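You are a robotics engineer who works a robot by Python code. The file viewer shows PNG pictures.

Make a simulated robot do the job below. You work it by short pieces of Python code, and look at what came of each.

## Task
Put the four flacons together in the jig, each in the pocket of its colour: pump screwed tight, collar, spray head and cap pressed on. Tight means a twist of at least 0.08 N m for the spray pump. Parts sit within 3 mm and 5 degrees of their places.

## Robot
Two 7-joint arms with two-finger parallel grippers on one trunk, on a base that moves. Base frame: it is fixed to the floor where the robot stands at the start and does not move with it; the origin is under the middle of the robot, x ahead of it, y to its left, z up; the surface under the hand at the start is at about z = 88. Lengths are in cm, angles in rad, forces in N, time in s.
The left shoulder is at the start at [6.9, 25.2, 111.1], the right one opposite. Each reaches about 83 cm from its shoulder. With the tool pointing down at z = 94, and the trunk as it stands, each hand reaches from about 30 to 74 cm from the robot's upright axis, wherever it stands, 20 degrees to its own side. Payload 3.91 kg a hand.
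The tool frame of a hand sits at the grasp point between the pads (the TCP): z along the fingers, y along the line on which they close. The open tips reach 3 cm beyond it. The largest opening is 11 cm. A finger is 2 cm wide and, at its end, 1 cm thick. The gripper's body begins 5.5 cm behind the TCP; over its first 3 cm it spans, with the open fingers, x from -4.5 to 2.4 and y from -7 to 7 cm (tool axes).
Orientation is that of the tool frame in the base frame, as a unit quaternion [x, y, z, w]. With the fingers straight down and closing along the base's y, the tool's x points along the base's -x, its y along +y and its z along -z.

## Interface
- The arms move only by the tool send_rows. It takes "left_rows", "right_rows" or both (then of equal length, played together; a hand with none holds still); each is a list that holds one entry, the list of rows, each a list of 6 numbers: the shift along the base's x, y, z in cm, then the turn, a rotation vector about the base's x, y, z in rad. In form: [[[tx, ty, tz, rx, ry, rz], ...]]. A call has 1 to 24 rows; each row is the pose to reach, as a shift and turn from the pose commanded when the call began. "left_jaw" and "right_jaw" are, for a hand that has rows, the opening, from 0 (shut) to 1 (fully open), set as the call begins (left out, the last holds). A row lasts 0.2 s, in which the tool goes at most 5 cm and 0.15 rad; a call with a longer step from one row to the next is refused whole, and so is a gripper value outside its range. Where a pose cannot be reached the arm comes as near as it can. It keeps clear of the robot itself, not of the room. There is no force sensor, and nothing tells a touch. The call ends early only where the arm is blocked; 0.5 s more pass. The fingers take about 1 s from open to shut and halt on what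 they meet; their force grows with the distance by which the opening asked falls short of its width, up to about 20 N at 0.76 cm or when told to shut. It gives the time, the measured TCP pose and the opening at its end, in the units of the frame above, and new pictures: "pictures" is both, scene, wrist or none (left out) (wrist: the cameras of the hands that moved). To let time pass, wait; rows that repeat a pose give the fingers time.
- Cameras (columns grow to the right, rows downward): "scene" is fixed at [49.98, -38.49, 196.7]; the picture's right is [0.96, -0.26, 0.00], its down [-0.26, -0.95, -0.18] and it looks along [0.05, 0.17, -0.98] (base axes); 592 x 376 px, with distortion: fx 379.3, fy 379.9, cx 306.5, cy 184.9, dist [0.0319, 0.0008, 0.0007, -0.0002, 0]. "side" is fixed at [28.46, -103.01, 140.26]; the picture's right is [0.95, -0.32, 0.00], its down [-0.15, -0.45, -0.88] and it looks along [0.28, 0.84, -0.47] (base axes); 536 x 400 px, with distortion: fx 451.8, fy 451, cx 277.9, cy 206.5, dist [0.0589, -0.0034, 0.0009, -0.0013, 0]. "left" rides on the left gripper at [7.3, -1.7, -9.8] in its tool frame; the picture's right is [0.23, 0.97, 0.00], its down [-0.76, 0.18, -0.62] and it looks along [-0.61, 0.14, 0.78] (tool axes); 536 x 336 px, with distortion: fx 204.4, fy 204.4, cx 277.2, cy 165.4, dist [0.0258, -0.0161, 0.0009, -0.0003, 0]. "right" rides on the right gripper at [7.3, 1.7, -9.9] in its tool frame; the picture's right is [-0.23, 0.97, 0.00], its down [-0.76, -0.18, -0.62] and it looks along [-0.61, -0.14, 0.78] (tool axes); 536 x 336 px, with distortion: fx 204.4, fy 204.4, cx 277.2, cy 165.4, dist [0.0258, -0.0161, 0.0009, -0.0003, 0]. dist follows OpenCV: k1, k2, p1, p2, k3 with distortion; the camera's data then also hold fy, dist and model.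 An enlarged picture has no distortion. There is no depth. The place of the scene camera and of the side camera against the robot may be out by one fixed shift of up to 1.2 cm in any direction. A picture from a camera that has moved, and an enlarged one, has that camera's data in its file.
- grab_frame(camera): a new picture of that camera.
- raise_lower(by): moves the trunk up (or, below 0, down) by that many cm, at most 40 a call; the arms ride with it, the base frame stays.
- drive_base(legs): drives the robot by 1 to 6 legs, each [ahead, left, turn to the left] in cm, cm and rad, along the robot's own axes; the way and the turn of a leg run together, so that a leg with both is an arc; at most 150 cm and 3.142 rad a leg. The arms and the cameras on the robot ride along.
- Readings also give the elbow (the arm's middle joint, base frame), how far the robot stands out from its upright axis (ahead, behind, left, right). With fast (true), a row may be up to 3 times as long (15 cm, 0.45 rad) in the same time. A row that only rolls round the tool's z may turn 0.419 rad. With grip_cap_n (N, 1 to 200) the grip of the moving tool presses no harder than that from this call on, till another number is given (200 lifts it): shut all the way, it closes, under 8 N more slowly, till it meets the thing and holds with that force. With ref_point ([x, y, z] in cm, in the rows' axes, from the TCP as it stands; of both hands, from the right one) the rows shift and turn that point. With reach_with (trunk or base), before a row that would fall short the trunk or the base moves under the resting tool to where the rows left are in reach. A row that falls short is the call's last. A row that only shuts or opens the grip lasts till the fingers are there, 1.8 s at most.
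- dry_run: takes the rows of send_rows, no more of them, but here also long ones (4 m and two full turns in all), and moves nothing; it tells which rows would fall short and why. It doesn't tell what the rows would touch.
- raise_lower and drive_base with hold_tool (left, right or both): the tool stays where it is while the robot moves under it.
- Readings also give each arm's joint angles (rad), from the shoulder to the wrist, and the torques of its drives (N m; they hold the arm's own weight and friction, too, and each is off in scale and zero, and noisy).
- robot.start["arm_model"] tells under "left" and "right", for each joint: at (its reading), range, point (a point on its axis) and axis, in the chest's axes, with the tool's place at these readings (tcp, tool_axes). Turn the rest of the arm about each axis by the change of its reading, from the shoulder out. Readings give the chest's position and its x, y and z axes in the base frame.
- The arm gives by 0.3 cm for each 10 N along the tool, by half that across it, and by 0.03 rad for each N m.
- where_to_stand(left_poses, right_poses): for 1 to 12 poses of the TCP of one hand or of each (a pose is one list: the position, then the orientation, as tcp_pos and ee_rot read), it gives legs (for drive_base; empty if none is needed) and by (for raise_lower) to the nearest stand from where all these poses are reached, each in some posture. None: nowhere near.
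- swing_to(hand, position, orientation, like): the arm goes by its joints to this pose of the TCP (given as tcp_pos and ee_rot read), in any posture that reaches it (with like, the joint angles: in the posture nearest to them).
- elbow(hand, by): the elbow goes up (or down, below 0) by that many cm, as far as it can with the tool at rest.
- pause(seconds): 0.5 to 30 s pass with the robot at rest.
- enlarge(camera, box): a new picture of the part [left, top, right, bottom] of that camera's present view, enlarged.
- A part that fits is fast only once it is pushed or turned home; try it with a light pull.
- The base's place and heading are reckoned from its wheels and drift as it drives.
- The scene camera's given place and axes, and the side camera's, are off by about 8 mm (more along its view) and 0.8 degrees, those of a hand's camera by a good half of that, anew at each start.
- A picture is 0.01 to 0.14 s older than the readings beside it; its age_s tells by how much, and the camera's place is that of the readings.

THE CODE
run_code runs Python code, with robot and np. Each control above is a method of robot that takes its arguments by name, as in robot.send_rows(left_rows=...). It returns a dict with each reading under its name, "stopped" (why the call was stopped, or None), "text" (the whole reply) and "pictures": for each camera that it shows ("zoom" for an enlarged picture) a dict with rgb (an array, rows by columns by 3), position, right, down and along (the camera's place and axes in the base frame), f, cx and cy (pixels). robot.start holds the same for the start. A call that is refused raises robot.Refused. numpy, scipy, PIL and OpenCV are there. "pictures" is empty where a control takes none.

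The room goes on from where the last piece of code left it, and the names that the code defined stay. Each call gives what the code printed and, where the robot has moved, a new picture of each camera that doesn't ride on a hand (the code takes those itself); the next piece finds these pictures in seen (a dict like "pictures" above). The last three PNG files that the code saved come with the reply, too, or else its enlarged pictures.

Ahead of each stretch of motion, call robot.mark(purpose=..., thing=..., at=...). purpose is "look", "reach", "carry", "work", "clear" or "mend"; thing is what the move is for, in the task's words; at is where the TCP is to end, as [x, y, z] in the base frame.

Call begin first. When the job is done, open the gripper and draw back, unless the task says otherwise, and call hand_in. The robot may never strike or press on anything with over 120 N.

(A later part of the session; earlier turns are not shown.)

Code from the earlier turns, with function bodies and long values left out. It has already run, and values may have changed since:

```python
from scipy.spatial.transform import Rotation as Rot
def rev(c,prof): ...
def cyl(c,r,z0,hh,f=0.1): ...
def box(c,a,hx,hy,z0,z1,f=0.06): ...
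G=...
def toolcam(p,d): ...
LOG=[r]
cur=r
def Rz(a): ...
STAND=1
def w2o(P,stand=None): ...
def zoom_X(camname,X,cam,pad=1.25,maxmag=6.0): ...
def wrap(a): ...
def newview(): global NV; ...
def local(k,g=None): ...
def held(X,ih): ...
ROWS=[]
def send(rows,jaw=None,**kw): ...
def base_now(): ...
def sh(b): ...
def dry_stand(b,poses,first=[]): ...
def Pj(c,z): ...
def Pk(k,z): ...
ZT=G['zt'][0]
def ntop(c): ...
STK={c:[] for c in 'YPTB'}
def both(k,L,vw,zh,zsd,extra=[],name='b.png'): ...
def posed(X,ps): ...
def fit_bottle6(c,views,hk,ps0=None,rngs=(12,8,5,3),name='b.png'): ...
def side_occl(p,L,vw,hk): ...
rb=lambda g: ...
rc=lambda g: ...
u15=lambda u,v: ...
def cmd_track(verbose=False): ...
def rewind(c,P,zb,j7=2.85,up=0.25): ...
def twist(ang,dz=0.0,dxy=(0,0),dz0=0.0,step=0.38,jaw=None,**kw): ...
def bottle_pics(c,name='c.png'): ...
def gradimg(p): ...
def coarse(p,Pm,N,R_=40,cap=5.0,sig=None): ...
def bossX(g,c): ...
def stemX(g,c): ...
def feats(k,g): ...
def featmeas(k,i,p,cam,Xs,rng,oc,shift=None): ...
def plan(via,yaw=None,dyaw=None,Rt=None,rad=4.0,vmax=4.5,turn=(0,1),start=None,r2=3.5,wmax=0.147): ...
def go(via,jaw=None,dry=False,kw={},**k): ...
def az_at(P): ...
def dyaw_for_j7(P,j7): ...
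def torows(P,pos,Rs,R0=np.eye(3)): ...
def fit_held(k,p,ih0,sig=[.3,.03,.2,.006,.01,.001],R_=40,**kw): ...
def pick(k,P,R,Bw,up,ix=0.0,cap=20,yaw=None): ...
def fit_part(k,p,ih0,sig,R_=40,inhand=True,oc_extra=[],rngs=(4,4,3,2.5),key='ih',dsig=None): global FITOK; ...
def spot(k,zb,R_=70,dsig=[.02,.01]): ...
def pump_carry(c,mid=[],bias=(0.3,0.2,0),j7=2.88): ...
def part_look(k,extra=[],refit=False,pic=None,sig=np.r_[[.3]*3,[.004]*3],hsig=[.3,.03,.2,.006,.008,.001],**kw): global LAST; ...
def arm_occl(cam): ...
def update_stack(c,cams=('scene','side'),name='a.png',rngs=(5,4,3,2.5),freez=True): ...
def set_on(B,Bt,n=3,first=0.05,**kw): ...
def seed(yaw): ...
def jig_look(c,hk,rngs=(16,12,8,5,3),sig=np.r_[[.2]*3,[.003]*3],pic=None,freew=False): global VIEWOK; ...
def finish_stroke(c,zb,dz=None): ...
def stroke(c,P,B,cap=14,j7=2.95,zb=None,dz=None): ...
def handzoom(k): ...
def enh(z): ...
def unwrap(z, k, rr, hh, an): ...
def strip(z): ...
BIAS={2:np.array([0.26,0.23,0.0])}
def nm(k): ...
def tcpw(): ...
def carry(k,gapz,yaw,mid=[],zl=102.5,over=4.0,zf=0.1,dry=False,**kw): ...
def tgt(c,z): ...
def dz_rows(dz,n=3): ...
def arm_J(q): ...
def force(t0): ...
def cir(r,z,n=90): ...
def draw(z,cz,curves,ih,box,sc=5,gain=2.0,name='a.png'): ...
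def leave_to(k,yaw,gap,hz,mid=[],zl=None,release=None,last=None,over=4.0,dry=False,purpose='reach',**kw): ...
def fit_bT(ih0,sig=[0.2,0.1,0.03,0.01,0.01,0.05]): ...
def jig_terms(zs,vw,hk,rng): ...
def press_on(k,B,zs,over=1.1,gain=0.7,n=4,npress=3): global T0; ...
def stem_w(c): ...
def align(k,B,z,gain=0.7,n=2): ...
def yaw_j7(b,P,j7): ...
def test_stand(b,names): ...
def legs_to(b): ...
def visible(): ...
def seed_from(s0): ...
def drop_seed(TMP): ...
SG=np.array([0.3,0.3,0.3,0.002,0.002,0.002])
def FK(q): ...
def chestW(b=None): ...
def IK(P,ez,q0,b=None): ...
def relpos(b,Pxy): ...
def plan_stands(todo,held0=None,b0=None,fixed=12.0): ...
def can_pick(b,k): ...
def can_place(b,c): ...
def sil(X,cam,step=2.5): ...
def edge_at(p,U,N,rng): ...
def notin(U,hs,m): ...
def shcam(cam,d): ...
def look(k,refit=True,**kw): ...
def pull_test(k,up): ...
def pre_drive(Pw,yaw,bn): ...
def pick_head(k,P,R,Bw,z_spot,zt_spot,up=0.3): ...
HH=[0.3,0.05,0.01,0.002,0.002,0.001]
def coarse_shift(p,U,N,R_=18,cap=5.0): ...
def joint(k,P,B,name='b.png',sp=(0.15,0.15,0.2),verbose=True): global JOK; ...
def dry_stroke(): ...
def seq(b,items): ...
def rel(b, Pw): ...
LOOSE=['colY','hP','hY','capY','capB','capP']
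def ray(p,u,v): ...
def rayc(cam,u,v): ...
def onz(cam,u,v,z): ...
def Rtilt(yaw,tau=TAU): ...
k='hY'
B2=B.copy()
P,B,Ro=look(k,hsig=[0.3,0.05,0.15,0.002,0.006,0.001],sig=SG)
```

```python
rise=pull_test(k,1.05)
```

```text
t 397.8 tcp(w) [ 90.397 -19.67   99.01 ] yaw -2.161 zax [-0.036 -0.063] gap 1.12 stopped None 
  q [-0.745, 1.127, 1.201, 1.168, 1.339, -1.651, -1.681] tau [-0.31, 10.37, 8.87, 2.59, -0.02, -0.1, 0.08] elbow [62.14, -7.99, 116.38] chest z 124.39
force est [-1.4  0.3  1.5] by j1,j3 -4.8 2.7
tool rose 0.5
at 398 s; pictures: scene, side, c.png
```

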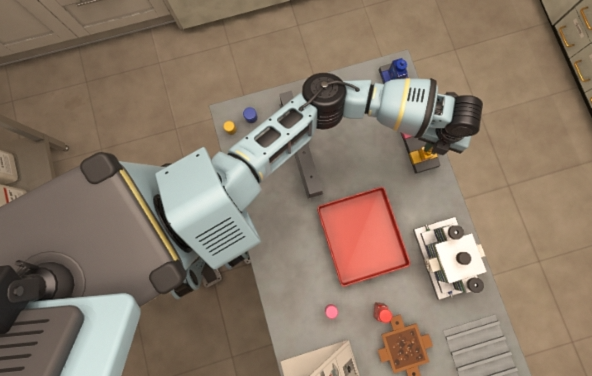

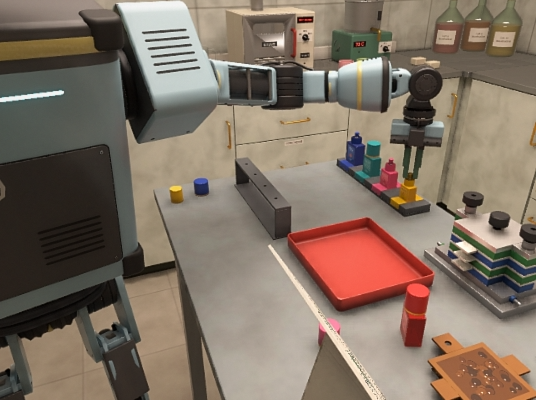

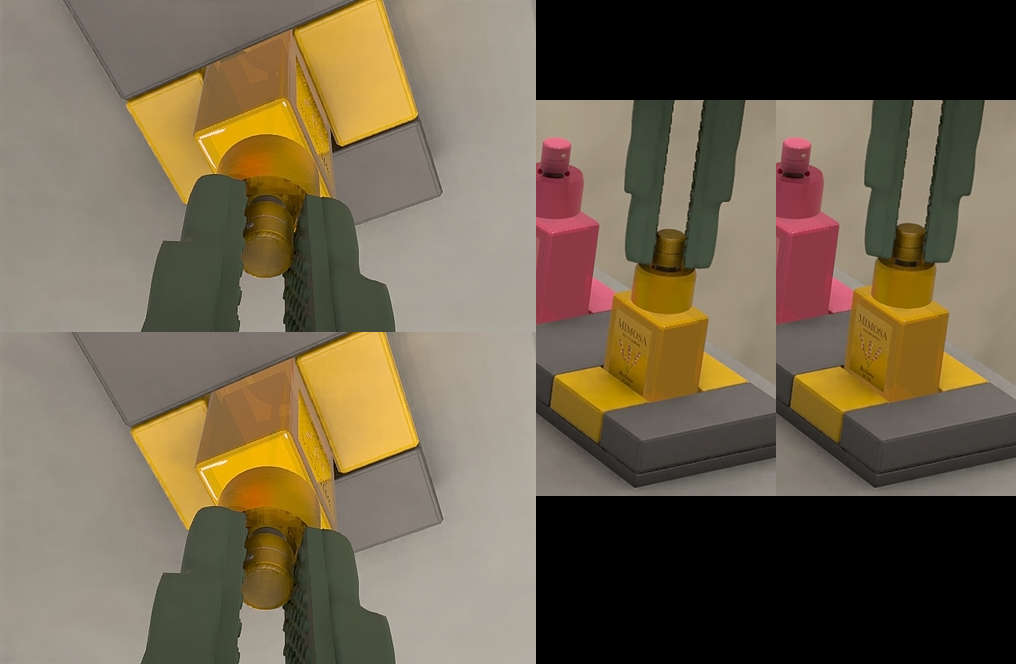

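```python
send(dz_rows(-0.42,2)); print(force(T0))
STK['Y'].append(('hY',1.97))
if 'hY' in LOOSE: LOOSE.remove('hY')
k='capP'; print(G['d'+k], cmd_track())
P0=tcpw()
leave_to(k,4.12,5.3,96,zl=103.5,over=4.5,dry=True,turn=(0.15,0.7))
leave_to(k,4.12,5.3,96,zl=103.5,over=4.5,release=3.0,last='hY',turn=(0.15,0.7))
P,R,Bw=spot(k,ZT); print(R)
```

```text
t 398.7 tcp(w) [ 90.324 -19.522  98.67 ] yaw -2.161 zax [-0.036 -0.063] gap 1.12 stopped None 
  q [-0.742, 1.124, 1.194, 1.166, 1.339, -1.644, -1.684] tau [-1.27, 8.96, 8.46, 2.71, -0.1, -0.21, 0.09] elbow [62.34, -8.04, 116.25] chest z 124.39
force est [-0.6  0.9  3.5] by j1,j3 1.1 4.0
[-0.6    0.861  3.497]
[1.638 3.648] [-0.039 -0.058]
16 rows: every row is in reach
t 399.2 tcp(w) [ 90.344 -19.511  98.57 ] yaw -2.161 zax [-0.036 -0.063] gap 3.05 stopped None 
  q [-0.742, 1.122, 1.192, 1.166, 1.339, -1.642, -1.684] tau [0.08, 10.49, 8.74, 2.28, 0.08, -0.02, 0.1] elbow [62.09, -7.97, 116.02] chest z 124.39
t 402.7 tcp(w) [ 53.093 -55.357  96.32 ] yaw -2.166 zax [-0.005  0.002] gap 5.32 stopped None 
  q [-0.866, 2.042, 0.703, 2.117, 1.536, -1.091, 0.051] tau [8.55, 3.7, 8.78, 0.68, -0.13, -0.01, 0.07] elbow [66.35, -33.2, 129.61] chest z 124.25
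part in tool [0.215 0.086 8.463 0.006 0.004 0.   ] [0.029 0.01  0.063] dims [1.651 3.655] shift [1. 0.] 5.0 158 0.45 ok
seen at [ 53.168 -55.206  87.756] expected [ 53.1   -55.266  87.684] tool [ 53.009 -55.351  96.219]
[[ 0.56   0.828 -0.004]
 [ 0.828 -0.56   0.002]
 [-0.001 -0.004 -1.   ]]
at 403 s; pictures: scene, side, b.png
```

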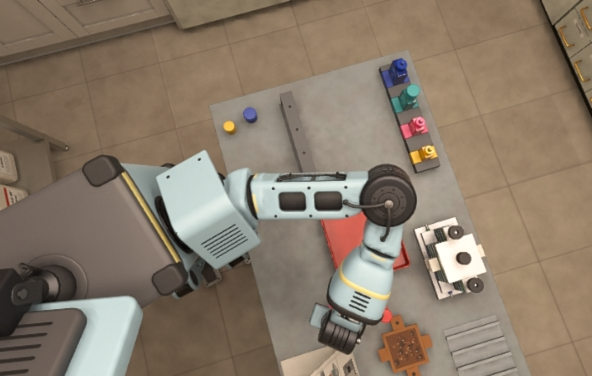

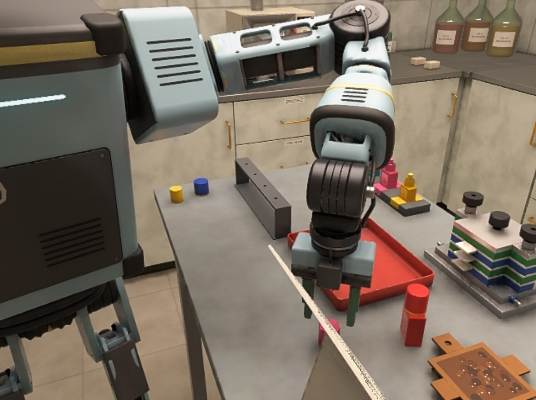

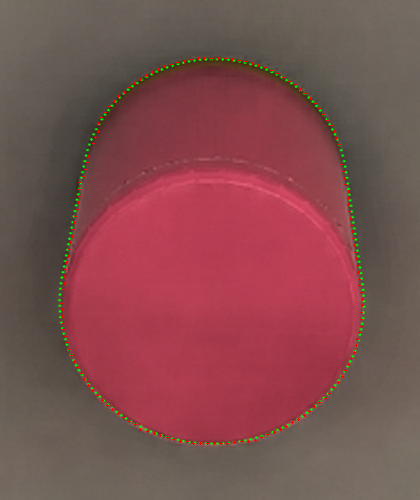

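```python
zh=pick(k,P,R,Bw,1.2,ix=0,cap=20)
print(G['ih'],cur['left_finger_gap'],FITOK)
update_stack('P',rngs=(3,2.5,2,2),name='a.png'); print(G['qP'],STK['P'])
update_stack('Y',rngs=(3,2.5,2,2),name='b.png'); print(G['qY'],STK['Y'])
```

```text
t 404.1 tcp(w) [ 53.109 -55.147  91.74 ] yaw -2.166 zax [-0.004 -0.   ] gap 5.32 stopped None 
  q [-0.913, 2.131, 0.578, 2.07, 1.482, -0.922, 0.091] tau [9.12, 3.17, 7.97, 1.02, -0.09, -0.13, 0.0] elbow [65.75, -35.37, 129.44] chest z 124.26
t 404.9 tcp(w) [ 53.109 -55.137  91.72 ] yaw -2.166 zax [-0.004 -0.   ] gap 3.18 stopped None 
  q [-0.913, 2.129, 0.578, 2.07, 1.482, -0.922, 0.089] tau [9.2, 3.67, 7.81, 0.88, 0.01, -0.09, 0.06] elbow [65.71, -35.41, 129.25] chest z 124.26
part in tool [-0.041 -0.009  3.968 -0.003  0.001 -0.   ] [0.012 0.009 0.03 ] dims [1.651 3.655] shift [-2.  7.] 4.7 100 0.23 ok
[-0.041 -0.009  3.968 -0.003  0.001 -0.   ] 3.18 True
P flacon - pocket [0.016 0.049 0.02 ] top part hP [-0.008  0.013  2.011] [0.025 0.018 0.086]
[ 89.822 -11.299   0.068] [('pP', 0.12879337463090781), ('colP', 0.1513014272374017), ('hP', 2.011339349731712)]
Y flacon - pocket [0.06  0.068 0.014] top part hY [0.015 0.024 1.941] [0.012 0.012 0.01 ]
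[ 90.257 -19.491   0.061] [('pY', 0.1631997081745707), ('colY', 0.19012185981056676), ('hY', 1.941036365227596)]
at 405 s; pictures: scene, side, c.png, a.png, b.png
```

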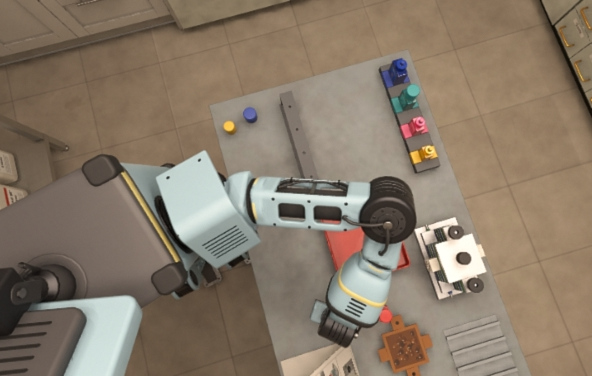

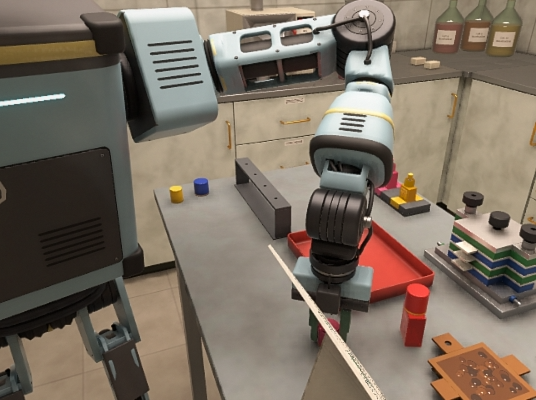

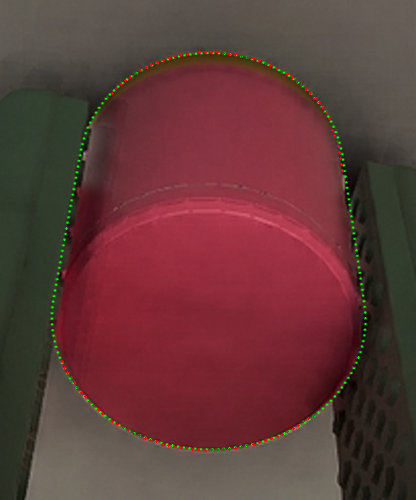

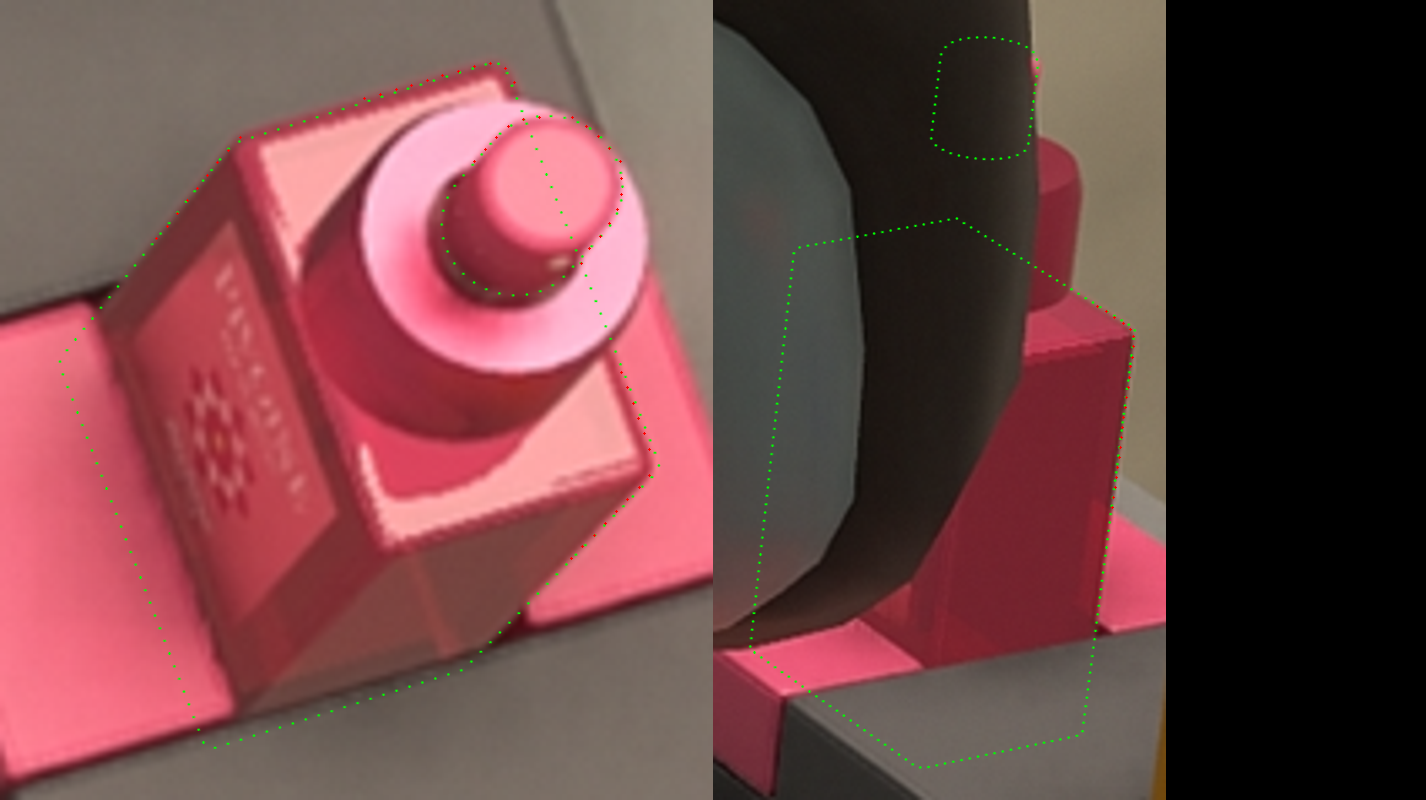

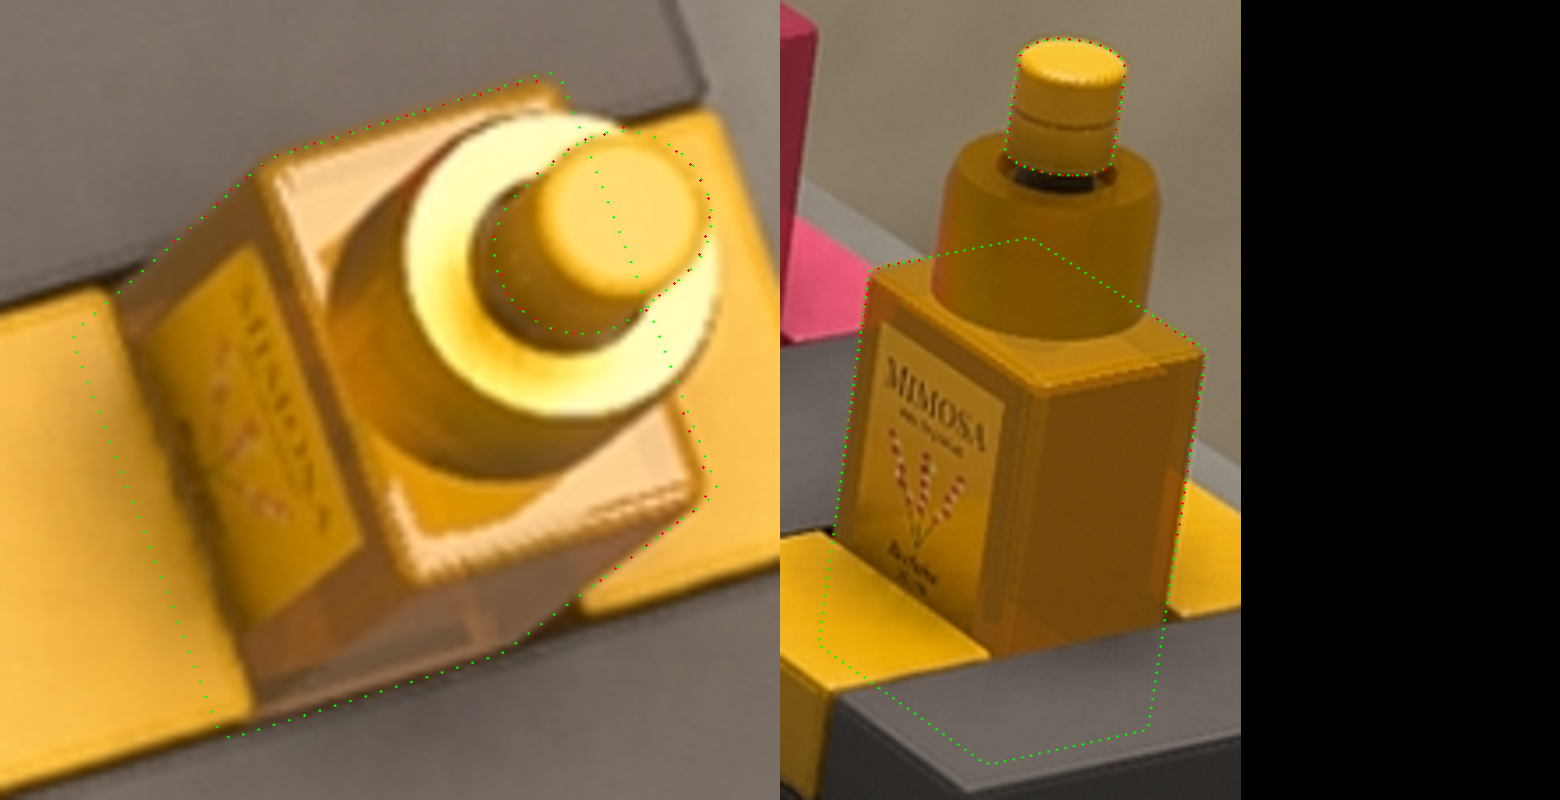

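```python
STK['P'][-1]=('hP',1.96)
def cmdsum(t0,t1):
    Rw=Rz(G['w%d'%STAND][2]); return sum([Rw@np.array(rows[-1][:3]) for rows,r in ROWS if t0<r['time']<=t1],np.zeros(3))
print([round(r['time'],2) for _,r in ROWS[-14:]])
t1=[r['time'] for _,r in ROWS if abs(r['time']-393.1)<0.15][0]
virt=np.array([90.526,-18.727,99.70])+cmdsum(t1,1e9)
bias=virt-tcpw(); print('bias by commands',bias)
assert np.abs(bias).max()<0.9
BIAS[6]=bias
carry(k,2.35,4.12,zl=101,over=5.5,dry=True,mid=[[84,-18,105]])
carry(k,2.35,4.12,zl=101,over=5.5,mid=[[84,-18,105]])
P,B,Ro=look(k,sig=SG)
```

```text
[387.1, 388.1, 388.8, 393.1, 393.8, 394.7, 395.1, 396.7, 397.8, 398.7, 399.2, 402.7, 404.1, 404.9]
bias by commands [ 0.049  0.509 -0.486]
[[ 53.11 -55.14 101.  ]
 [ 84.   -18.   105.  ]
 [ 89.8  -11.78 106.34]
 [ 89.8  -11.78 100.84]]
19 rows: every row is in reach
[[ 53.11 -55.14 101.  ]
 [ 84.   -18.   105.  ]
 [ 89.8  -11.78 106.34]
 [ 89.8  -11.78 100.84]]
t 409.0 tcp(w) [ 89.895 -11.808 100.73 ] yaw -2.161 zax [0. 0.] gap 3.17 stopped None 
  q [-0.806, 1.026, 1.384, 1.18, 1.196, -1.731, -1.815] tau [-2.41, 9.48, 9.34, 2.48, -0.04, 0.07, 0.15] elbow [59.93, -5.1, 115.9] chest z 124.6
v167 [ 0.004 -0.299 -0.27  -0.006 -0.006 -0.013] seed [ 0.047 -0.333 -0.264] inliers 122 128 ok [('jlP', 30, 0.12), ('jrP', 64, 0.18), ('jrY', 27, 0.13), ('qP', 23, 0.95)]
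part in tool [-0.02  -0.009  3.933  0.001  0.003  0.   ] [0.012 0.01  0.029] dims [1.651 3.655] shift [-2.  0.] 4.4 97 0.22 ok
tool [ 89.962 -11.478 100.712] yaw -2.1535 | part bottom [ 89.877 -11.483  96.779] axis [ 0.014 -0.004] yaw -2.1535 | target - part [-0.055  0.183]
bottom above shoulder 2.742
joint: coarse [ 2. -1.] shift [-0.093 -0.018 -0.057] +- [0.006 0.005 0.008] side [0.025 0.015] [('h', 39, 0.11), ('p', 65, 0.25), ('s', 96, 0.12), ('s', 33, 0.44)] ok
   target - part [0.038 0.201] bottom above shoulder 2.685
view/fit ok (np.True_, np.True_)
at 409 s; pictures: scene, side, b.png
```

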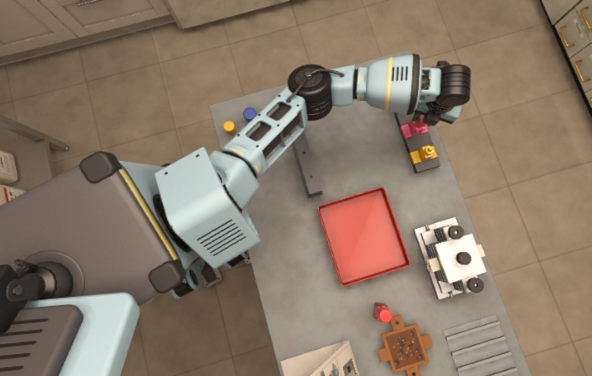

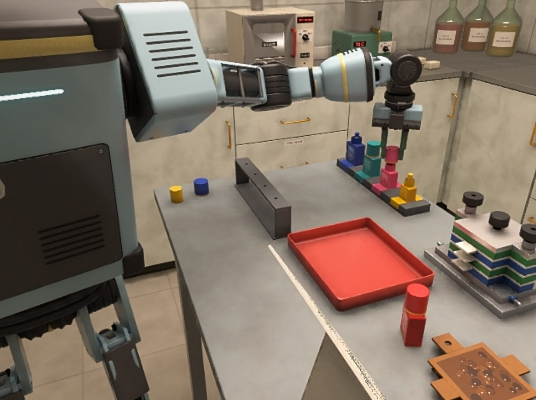

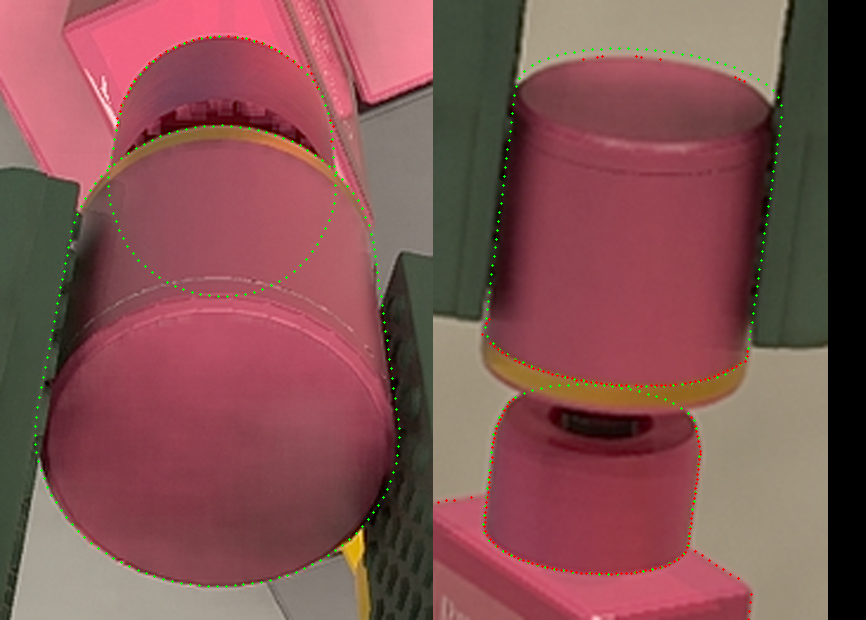

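```python
X=local('capP'); print(X[:,2].min(),X[:,2].max(), G['dcapT'],G['dcapP'],G['dcapY'],G['dcapB'])
```

```text
0.3 3.6552120008716527 [1.786 3.591] [1.651 3.655] [1.541 3.584] [1.881 3.589]
at 409 s; pictures: none, as the robot has not moved
```

```python
CAPB={'Y':0.0,'P':0.0,'T':0.3,'B':0.3}
def local(k,g=None):
    g=G if g is None else g;t,c=k[:-1],k[-1];o=(0,0)
    if t=='b': d=g['db'+c];return box(o,0,d[0],d[1],0,d[2],0.07)
    r,hh=g['d'+k]
    if t=='cap': b=CAPB[c];return cyl(o,r,b,hh-b,0.12)
    if t=='col': return rev(o,[(r,0),(r,hh-0.3),(r-0.08,hh)])
    return cyl(o,r,0,hh,0.12)
G['dcapP']=np.array([1.64,3.59])
i=G['ih'].copy(); i[2]=91.72-0.1-ZT+0.05; G['ih']=i; print(i)
vw,L=newview(); zh=zoom_X('left',held(np.vstack(feats(k,G)),G['ih']),toolcam(L,G['c_left']),pad=1.4)
fit_part(k,zh,G['ih'].copy(),[.3,.03,.15,.006,.008,.001]).save('a.png')
P,B,Ro=look(k,sig=SG)
```

```text
[-0.02  -0.009  3.986  0.001  0.003  0.   ]
part in tool [-0.161  0.027  4.016  0.005  0.003  0.   ] [0.013 0.008 0.033] dims [1.64 3.59] shift [-2.  5.] 4.4 106 0.16 ok
v169 [ 0.082 -0.278 -0.273 -0.005 -0.008 -0.016] seed [ 0.041 -0.328 -0.265] inliers 120 121 ok [('jlP', 30, 0.04), ('jrP', 64, 0.13), ('jrY', 27, 0.15), ('qP', 20, 0.8)]
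part in tool [-0.163  0.026  4.021  0.005  0.004  0.   ] [0.013 0.008 0.033] dims [1.64 3.59] shift [0. 0.] 4.4 100 0.15 ok
tool [ 89.998 -11.498 100.721] yaw -2.1535 | part bottom [ 89.851 -11.633  96.702] axis [ 0.013 -0.005] yaw -2.1535 | target - part [-0.029  0.333]
bottom above shoulder 2.665
joint: coarse [3. 0.] shift [-0.102  0.014  0.002] +- [0.006 0.005 0.009] side [0.02  0.005] [('h', 41, 0.13), ('p', 105, 0.58), ('s', 97, 0.13), ('s', 30, 0.48)] ok
   target - part [0.074 0.32 ] bottom above shoulder 2.667
view/fit ok (np.True_, np.True_)
at 409 s; pictures: a.png, b.png
```

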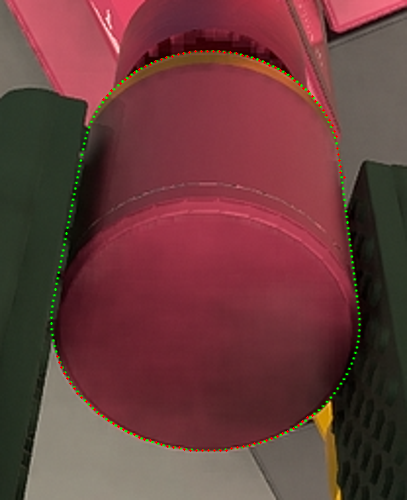

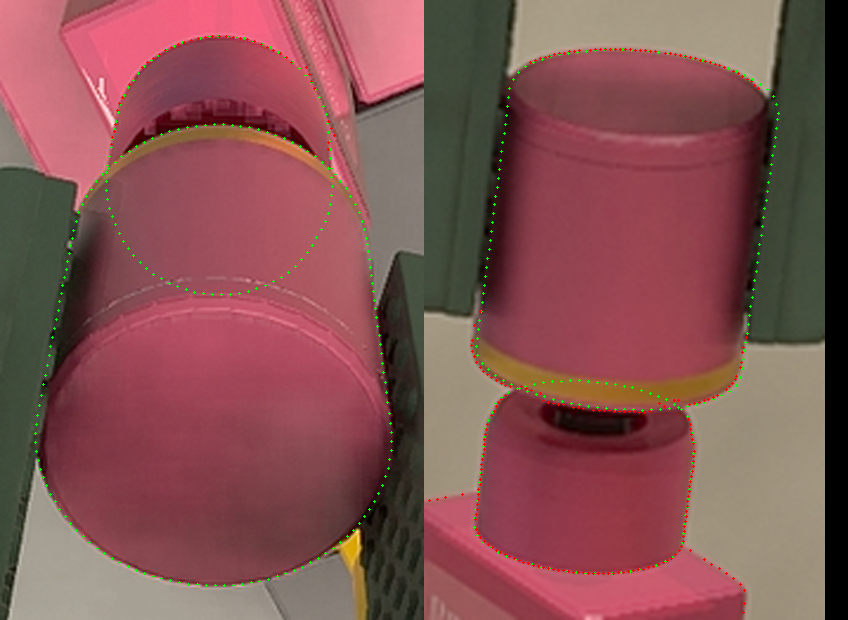

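```python
align(k,B,2.1,gain=0.7,n=2)
P,B,Ro=look(k,sig=SG)
```

```text
t 409.7 tcp(w) [ 90.11  -11.544 100.22 ] yaw -2.161 zax [0.002 0.001] gap 3.17 stopped None 
  q [-0.803, 1.025, 1.372, 1.168, 1.196, -1.719, -1.824] tau [-1.97, 8.55, 9.08, 2.86, -0.09, 0.02, 0.05] elbow [60.04, -4.99, 115.82] chest z 124.6
v170 [-0.065 -0.358 -0.342  0.001 -0.007 -0.014] seed [ 0.046 -0.322 -0.266] inliers 127 109 ok [('jlP', 23, 0.17), ('jrP', 64, 0.12), ('jlY', 18, 0.13), ('jrY', 27, 0.21), ('qY', 7, 0.06), ('qP', 18, 1.21)]
part in tool [-0.166  0.026  4.022  0.003  0.005  0.   ] [0.013 0.008 0.033] dims [1.64 3.59] shift [0. 0.] 4.5 105 0.17 ok
tool [ 90.008 -11.266 100.178] yaw -2.1545 | part bottom [ 89.886 -11.394  96.157] axis [ 0.008 -0.009] yaw -2.1546 | target - part [-0.064  0.094]
bottom above shoulder 2.119
joint: coarse [3. 0.] shift [-0.056  0.029  0.072] +- [0.005 0.005 0.008] side [0.028 0.014] [('h', 38, 0.06), ('p', 115, 0.29), ('s', 85, 0.06), ('s', 35, 0.5)] ok
   target - part [-0.008  0.065] bottom above shoulder 2.191
view/fit ok (np.True_, np.True_)
at 410 s; pictures: scene, side, b.png
```

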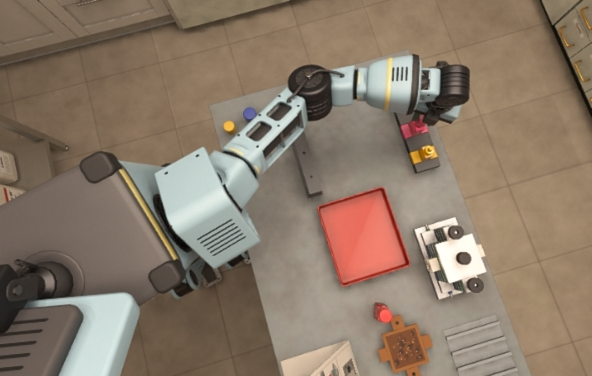

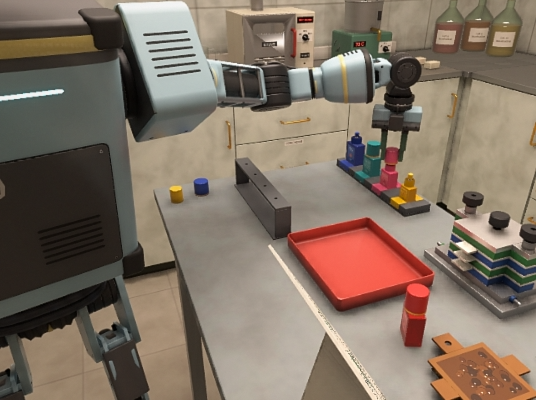

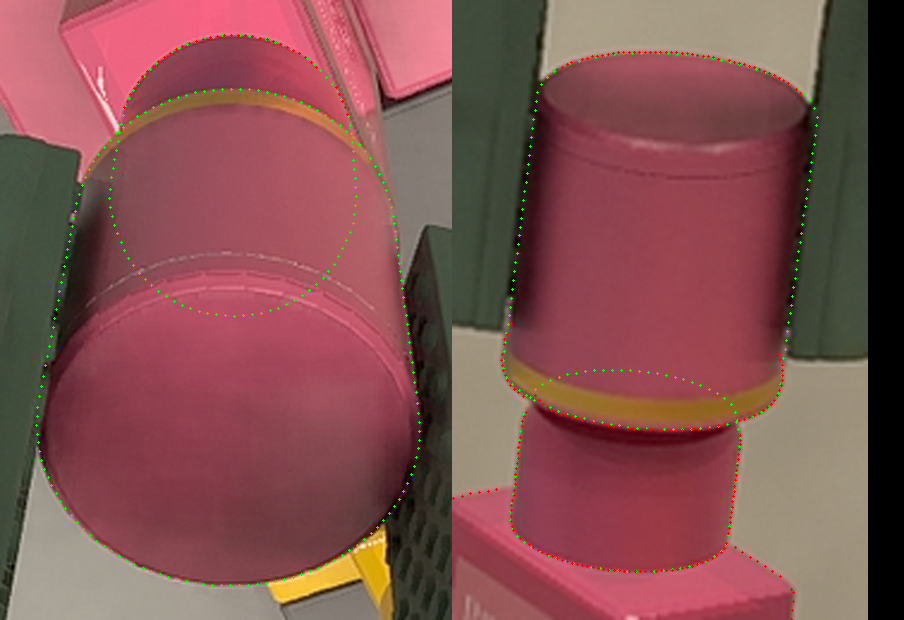

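```python
F=press_on(k,B,0.13,over=1.0,gain=0.6,n=5)
P,B,Ro=look(k,sig=SG)
```

```text
t 411.8 tcp(w) [ 90.02  -11.506  98.2  ] yaw -2.161 zax [0.006 0.001] gap 3.17 stopped None 
  q [-0.77, 1.018, 1.306, 1.145, 1.19, -1.667, -1.833] tau [-2.29, 4.65, 0.37, 1.97, 0.64, 0.0, 0.09] elbow [60.06, -5.49, 114.99] chest z 124.53
force est [-11.1   2.6  23.5] by j1,j3 3.7 31.0
v171 [ 0.063 -0.364 -0.225 -0.002 -0.007 -0.012] seed [ 0.034 -0.326 -0.274] inliers 120 112 ok [('jlP', 14, 0.14), ('jrP', 65, 0.32), ('jlY', 37, 0.73), ('jrY', 34, 0.3), ('qY', 24, 0.31), ('qP', 10, 0.79)]
part in tool [-0.152  0.025  3.97   0.001  0.004 -0.   ] [0.011 0.008 0.027] dims [1.64 3.59] shift [1. 1.] 4.7 108 0.18 ok
tool [ 89.974 -11.224  98.207] yaw -2.1554 | part bottom [ 89.879 -11.341  94.237] axis [ 0.005 -0.008] yaw -2.1554 | target - part [-0.056  0.042]
bottom above shoulder 0.2
joint: coarse None shift [ 0.043  0.126 -0.025] +- [0.072 0.107 0.054] side [0.015 0.063] [('h', 0, None), ('p', 102, 0.23), ('s', 0, None), ('s', 23, 0.46)] DOUBT
   target - part [-0.1   -0.084] bottom above shoulder 0.175
view/fit ok (np.True_, np.True_)
at 412 s; pictures: scene, side, b.png
```

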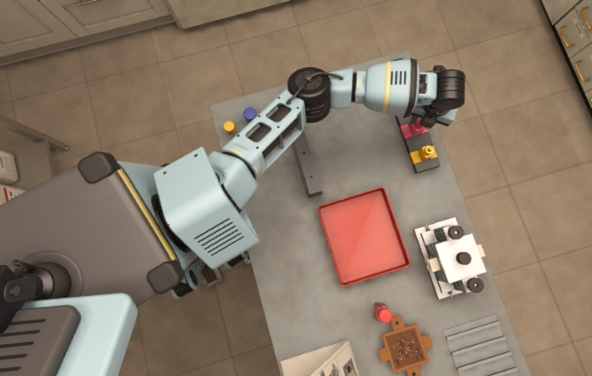

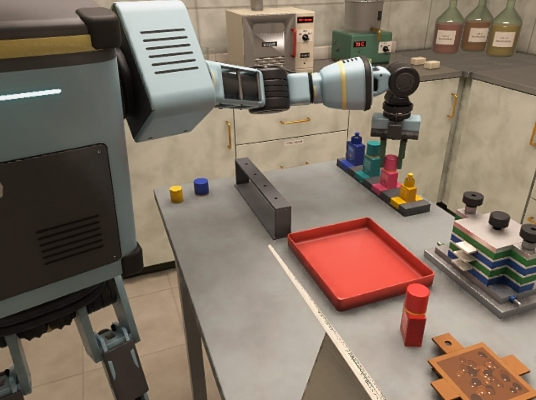

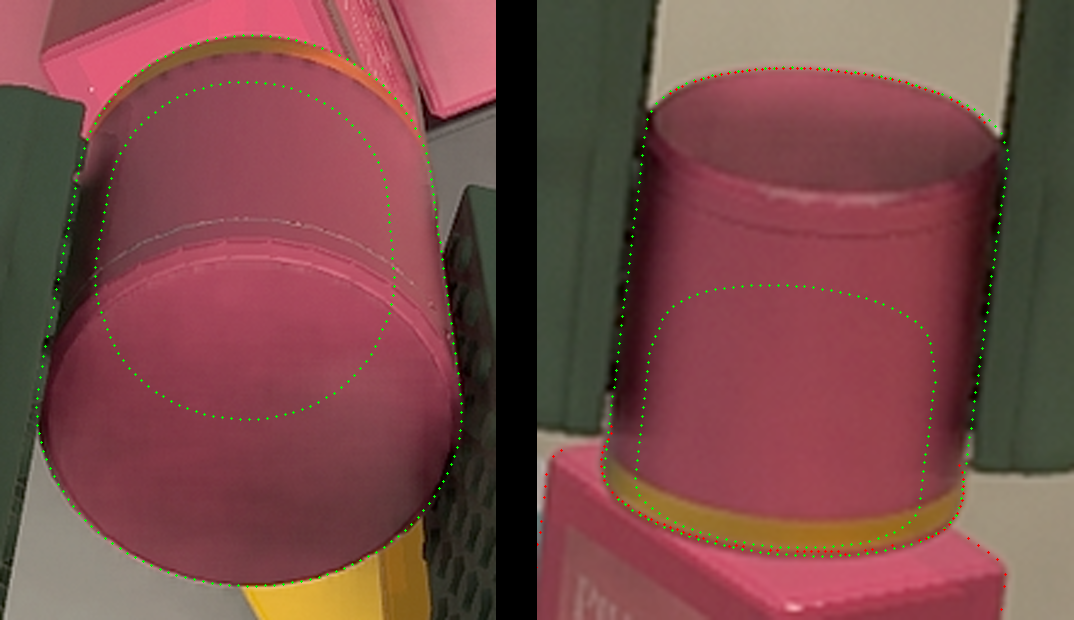

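```python
rise=pull_test(k,1.4)
```

```text
t 412.9 tcp(w) [ 90.05  -11.535  98.46 ] yaw -2.161 zax [0. 0.] gap 3.14 stopped None 
  q [-0.775, 1.016, 1.323, 1.155, 1.192, -1.682, -1.831] tau [-2.85, 10.14, 9.11, 3.46, -0.11, -0.09, 0.11] elbow [60.1, -5.23, 115.17] chest z 124.61
force est [ 0.5  0.6 -2.9] by j1,j3 10.2 -0.1
tool rose 0.26
at 413 s; pictures: scene, side, c.png
```

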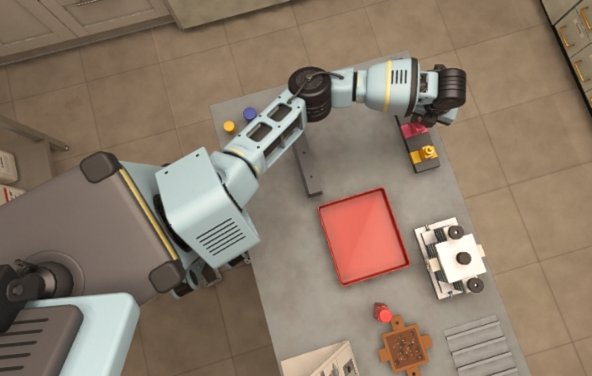

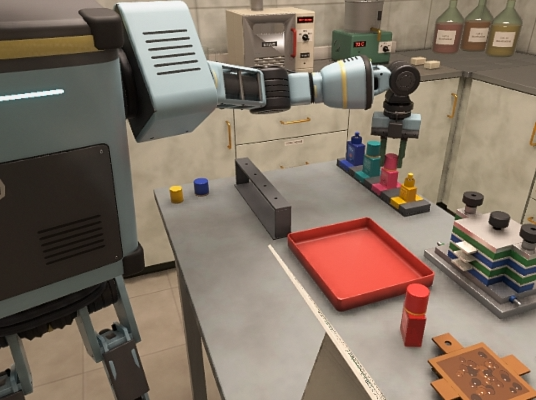

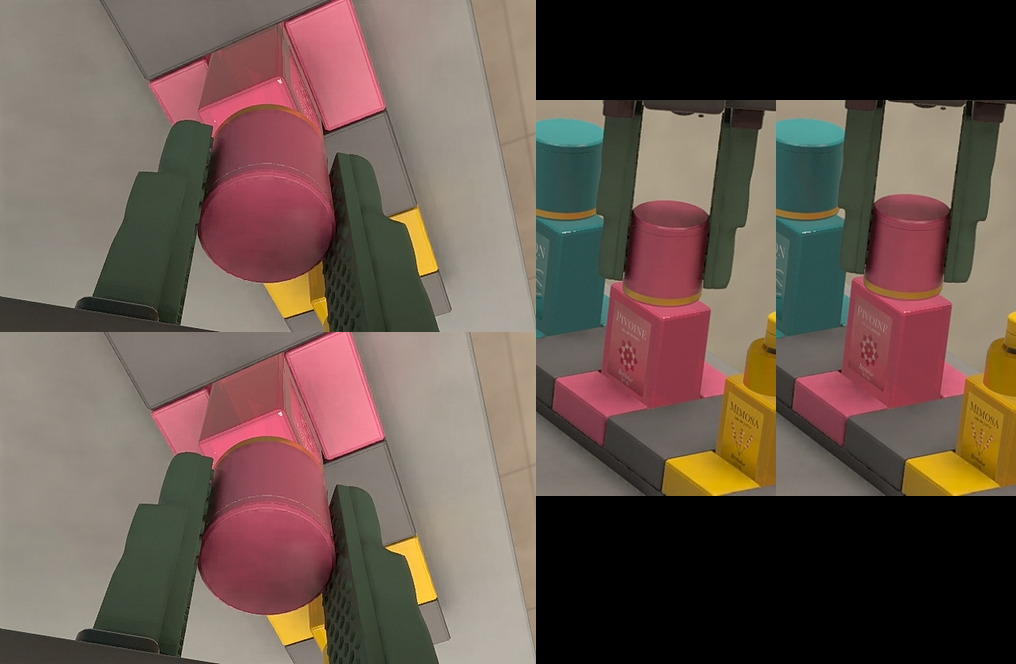

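```python
send(dz_rows(-0.26,2)); print(force(T0))
STK['P'].append(('capP',0.18))
if 'capP' in LOOSE: LOOSE.remove('capP')
def opose(Pw,yaw,tau=0.0):
    Rr=Rz(-G['w%d'%STAND][2])@Rtilt(yaw,tau); return [*map(float,w2o(np.array(Pw,float))),*map(float,Rot.from_matrix(Rr).as_quat())]
poses=[opose(Pk('capY',92),4.3),opose(Pk('capY',97),4.3),opose(Pk('capB',92),4.3),opose(Pk('capB',97),4.3),opose(Pj('Y',97),4.0),opose(Pj('Y',103),4.0),opose(Pj('B',99.3),4.0),opose(Pj('B',104.5),4.0)]
r=robot.where_to_stand(left_poses=poses); print(r['text'])
print(base_now(), cur['chest position'] if 'chest position' in cur else [kk for kk in cur if 'chest' in kk])
print([ (round(l['time'],1), np.round([l[kk] for kk in l if 'chest' in kk and 'pos' in kk][0],1)) for l in LOG[:8]])
```

```text
t 413.6 tcp(w) [ 89.929 -11.487  98.39 ] yaw -2.161 zax [-0.002 -0.001] gap 3.14 stopped None 
  q [-0.773, 1.012, 1.316, 1.155, 1.19, -1.677, -1.831] tau [-1.88, 10.43, 8.22, 2.69, 0.04, -0.03, 0.04] elbow [59.73, -4.97, 115.03] chest z 124.61
force est [-1.7  0.2 -0.3] by j1,j3 -1.1 3.1
[-1.73   0.155 -0.315]
legs: [[0.0, 7.5, 0.0]]
by: 0.0
[ 10.425 -29.731  -1.283] [9.77, -29.61, 124.61]
[(2.0, array([  0.1,  -0. , 124.6])), (6.7, array([  9.5, -13.9, 124.7])), (9.0, array([  9.6, -14. , 124.6])), (10.3, array([  9.6, -14. , 124.6])), (11.4, array([  9.6, -14. , 124.6])), (16.7, array([  9.6, -14.2, 124.5])), (17.6, array([  9.6, -14.2, 124.5])), (18.4, array([  9.6, -14.2, 124.5]))]
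at 414 s; pictures: scene, side
```

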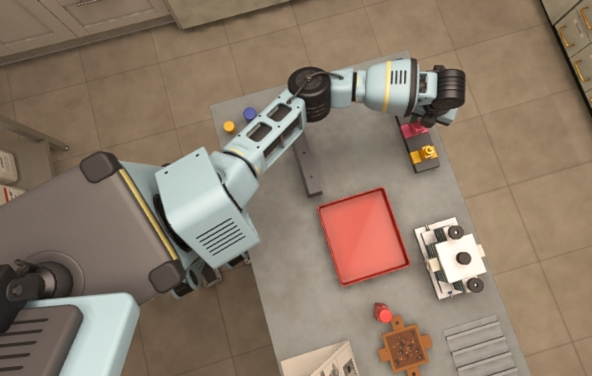

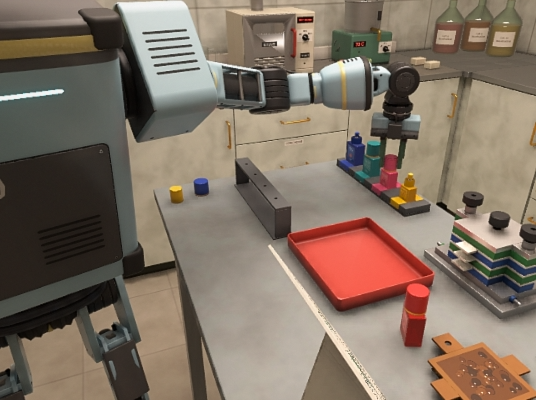

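```python
import types
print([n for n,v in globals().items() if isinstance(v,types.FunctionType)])
b=base_now(); print(sh(b),[(kk,np.round(relpos(b,G[kk]),2)) for kk in ['capY','capB','qB','qY']])
for name,ps in [('capY',poses[0:2]),('capB',poses[2:4]),('jY',poses[4:6]),('jB',poses[6:8]),('caps',poses[0:4])]:
    print(name, robot.where_to_stand(left_poses=ps)['text'].replace('\n',' '))
for kk in ['capB','capY']:
    for yw in (4.12,5.0,5.8,0.3):
        P0=tcpw()
        t=dry_stand(b,[(np.r_[P0[:2],105],4.12),(np.array([65,-3,105]),4.12+wrap(yw-4.12)/2),(Pk(kk,102),yw),(Pk(kk,92),yw)])
        print(kk,yw,t)
```

```text
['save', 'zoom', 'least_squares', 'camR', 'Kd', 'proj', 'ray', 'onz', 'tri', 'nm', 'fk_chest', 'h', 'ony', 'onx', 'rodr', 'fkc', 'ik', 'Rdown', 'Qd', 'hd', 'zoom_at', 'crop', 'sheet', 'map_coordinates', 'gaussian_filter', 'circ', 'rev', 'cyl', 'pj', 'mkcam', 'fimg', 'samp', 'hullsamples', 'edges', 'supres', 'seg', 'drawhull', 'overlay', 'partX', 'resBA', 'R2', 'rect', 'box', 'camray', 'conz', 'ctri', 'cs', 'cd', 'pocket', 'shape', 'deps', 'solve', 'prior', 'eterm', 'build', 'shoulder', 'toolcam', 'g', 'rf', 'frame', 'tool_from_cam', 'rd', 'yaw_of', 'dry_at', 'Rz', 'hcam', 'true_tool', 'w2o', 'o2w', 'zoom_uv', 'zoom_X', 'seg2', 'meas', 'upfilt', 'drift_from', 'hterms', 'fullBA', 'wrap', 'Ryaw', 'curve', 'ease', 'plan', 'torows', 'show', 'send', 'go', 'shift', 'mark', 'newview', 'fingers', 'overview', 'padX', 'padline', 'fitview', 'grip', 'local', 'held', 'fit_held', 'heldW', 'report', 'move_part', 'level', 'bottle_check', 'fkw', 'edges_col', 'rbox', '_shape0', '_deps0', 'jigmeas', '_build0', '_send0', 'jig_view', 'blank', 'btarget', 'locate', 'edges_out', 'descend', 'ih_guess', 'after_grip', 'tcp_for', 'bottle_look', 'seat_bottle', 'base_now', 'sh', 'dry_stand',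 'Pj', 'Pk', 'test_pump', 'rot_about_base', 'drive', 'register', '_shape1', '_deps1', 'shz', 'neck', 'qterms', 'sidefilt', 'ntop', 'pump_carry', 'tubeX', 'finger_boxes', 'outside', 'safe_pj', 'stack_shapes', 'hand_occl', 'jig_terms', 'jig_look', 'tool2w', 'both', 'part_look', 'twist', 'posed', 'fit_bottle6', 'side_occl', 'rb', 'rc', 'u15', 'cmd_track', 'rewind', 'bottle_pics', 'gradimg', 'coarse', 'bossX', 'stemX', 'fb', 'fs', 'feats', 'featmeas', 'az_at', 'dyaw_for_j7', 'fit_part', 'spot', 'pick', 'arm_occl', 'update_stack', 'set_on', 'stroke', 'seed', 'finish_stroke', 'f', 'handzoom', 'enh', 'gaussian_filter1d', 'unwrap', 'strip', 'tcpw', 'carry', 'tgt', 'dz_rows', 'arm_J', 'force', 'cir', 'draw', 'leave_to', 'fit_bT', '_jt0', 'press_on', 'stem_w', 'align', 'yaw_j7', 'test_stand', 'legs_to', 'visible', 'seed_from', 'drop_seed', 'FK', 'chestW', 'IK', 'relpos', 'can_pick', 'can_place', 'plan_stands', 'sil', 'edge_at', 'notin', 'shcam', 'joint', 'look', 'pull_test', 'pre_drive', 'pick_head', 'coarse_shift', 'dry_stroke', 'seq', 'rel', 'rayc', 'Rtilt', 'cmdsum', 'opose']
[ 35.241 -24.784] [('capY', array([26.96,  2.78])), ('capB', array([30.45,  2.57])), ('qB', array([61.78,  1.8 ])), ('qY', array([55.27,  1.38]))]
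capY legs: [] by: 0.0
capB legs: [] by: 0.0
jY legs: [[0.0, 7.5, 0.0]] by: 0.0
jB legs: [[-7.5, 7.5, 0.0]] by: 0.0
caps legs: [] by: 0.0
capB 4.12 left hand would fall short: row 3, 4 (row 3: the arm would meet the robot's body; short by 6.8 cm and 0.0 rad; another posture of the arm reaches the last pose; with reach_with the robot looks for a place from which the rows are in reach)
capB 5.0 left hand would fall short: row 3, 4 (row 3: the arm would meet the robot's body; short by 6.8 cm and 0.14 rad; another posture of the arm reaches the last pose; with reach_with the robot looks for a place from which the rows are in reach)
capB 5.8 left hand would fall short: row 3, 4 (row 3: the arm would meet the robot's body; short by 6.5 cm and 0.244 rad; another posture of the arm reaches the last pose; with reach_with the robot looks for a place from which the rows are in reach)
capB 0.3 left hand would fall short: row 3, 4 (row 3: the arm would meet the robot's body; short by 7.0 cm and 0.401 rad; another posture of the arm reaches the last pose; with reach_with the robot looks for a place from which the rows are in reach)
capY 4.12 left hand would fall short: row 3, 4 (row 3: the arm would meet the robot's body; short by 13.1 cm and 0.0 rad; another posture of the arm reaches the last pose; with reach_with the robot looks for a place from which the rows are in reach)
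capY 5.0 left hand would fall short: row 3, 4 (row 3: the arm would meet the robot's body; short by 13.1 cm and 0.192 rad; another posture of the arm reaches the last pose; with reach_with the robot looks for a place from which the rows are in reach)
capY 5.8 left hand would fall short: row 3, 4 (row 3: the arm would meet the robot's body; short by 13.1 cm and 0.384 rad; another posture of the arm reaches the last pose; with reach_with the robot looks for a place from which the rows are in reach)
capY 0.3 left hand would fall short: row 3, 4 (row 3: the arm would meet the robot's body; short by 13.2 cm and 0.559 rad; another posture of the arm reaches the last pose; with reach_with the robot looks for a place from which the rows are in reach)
at 414 s; pictures: scene, side
```

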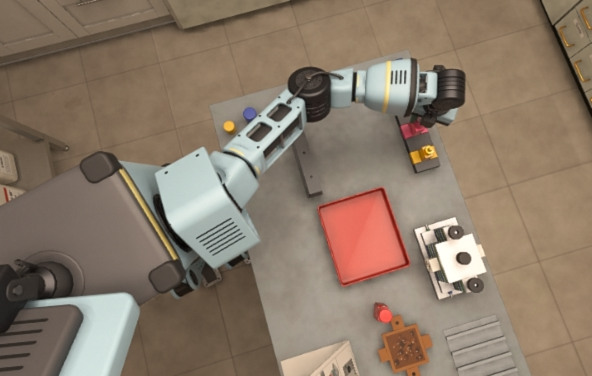

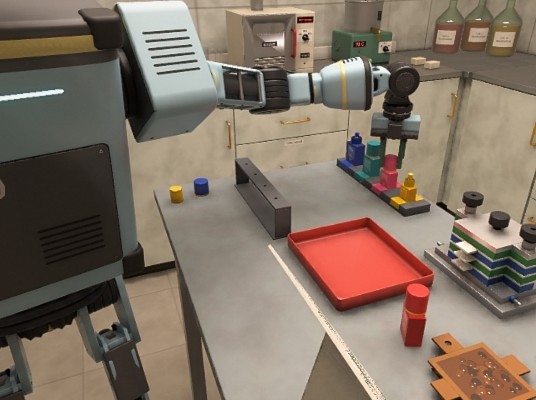

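```python
for bD in [(11.0,-40,-0.8),(11.0,-40,-0.76),(11.0,-41,-0.76),(11.0,-41,-0.72)]:
    bD=np.array(bD); print(bD,sh(bD),[(kk,np.round(relpos(bD,G[kk]),2)) for kk in ['capY','capB','qY']])
    print('  ',dry_stand(bD,[(np.array([73,12,105]),4.5),(Pk('capY',103),4.12),(Pk('capY',96),4.12),(Pk('capY',91.6),4.12),(Pk('capY',101),4.12),(np.array([60,-8,103]),4.12),(Pj('Y',104),4.12),(Pj('Y',96.2),4.12),(Pj('Y',104),4.12),(np.array([60,-5,103]),4.12),(Pk('capB',101),4.12),(Pk('capB',91.6),4.12),(Pk('capB',104),4.12)]))
```

```text
[ 11.  -40.   -0.8] [ 30.68  -24.093] [('capY', array([26.99,  2.13])), ('capB', array([31.41,  1.94])), ('qY', array([59.75,  0.88]))]
   every row is in reach
[ 11.   -40.    -0.76] [ 30.028 -23.319] [('capY', array([26.41,  2.06])), ('capB', array([31.  ,  1.87])), ('qY', array([60.35,  0.82]))]
   every row is in reach
[ 11.   -41.    -0.76] [ 30.028 -24.319] [('capY', array([27.37,  2.07])), ('capB', array([31.89,  1.88])), ('qY', array([60.42,  0.84]))]
   every row is in reach
[ 11.   -41.    -0.72] [ 29.346 -23.571] [('capY', array([26.84,  2.  ])), ('capB', array([31.53,  1.81])), ('qY', array([61.05,  0.79]))]
   every row is in reach
at 414 s; pictures: scene, side
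```

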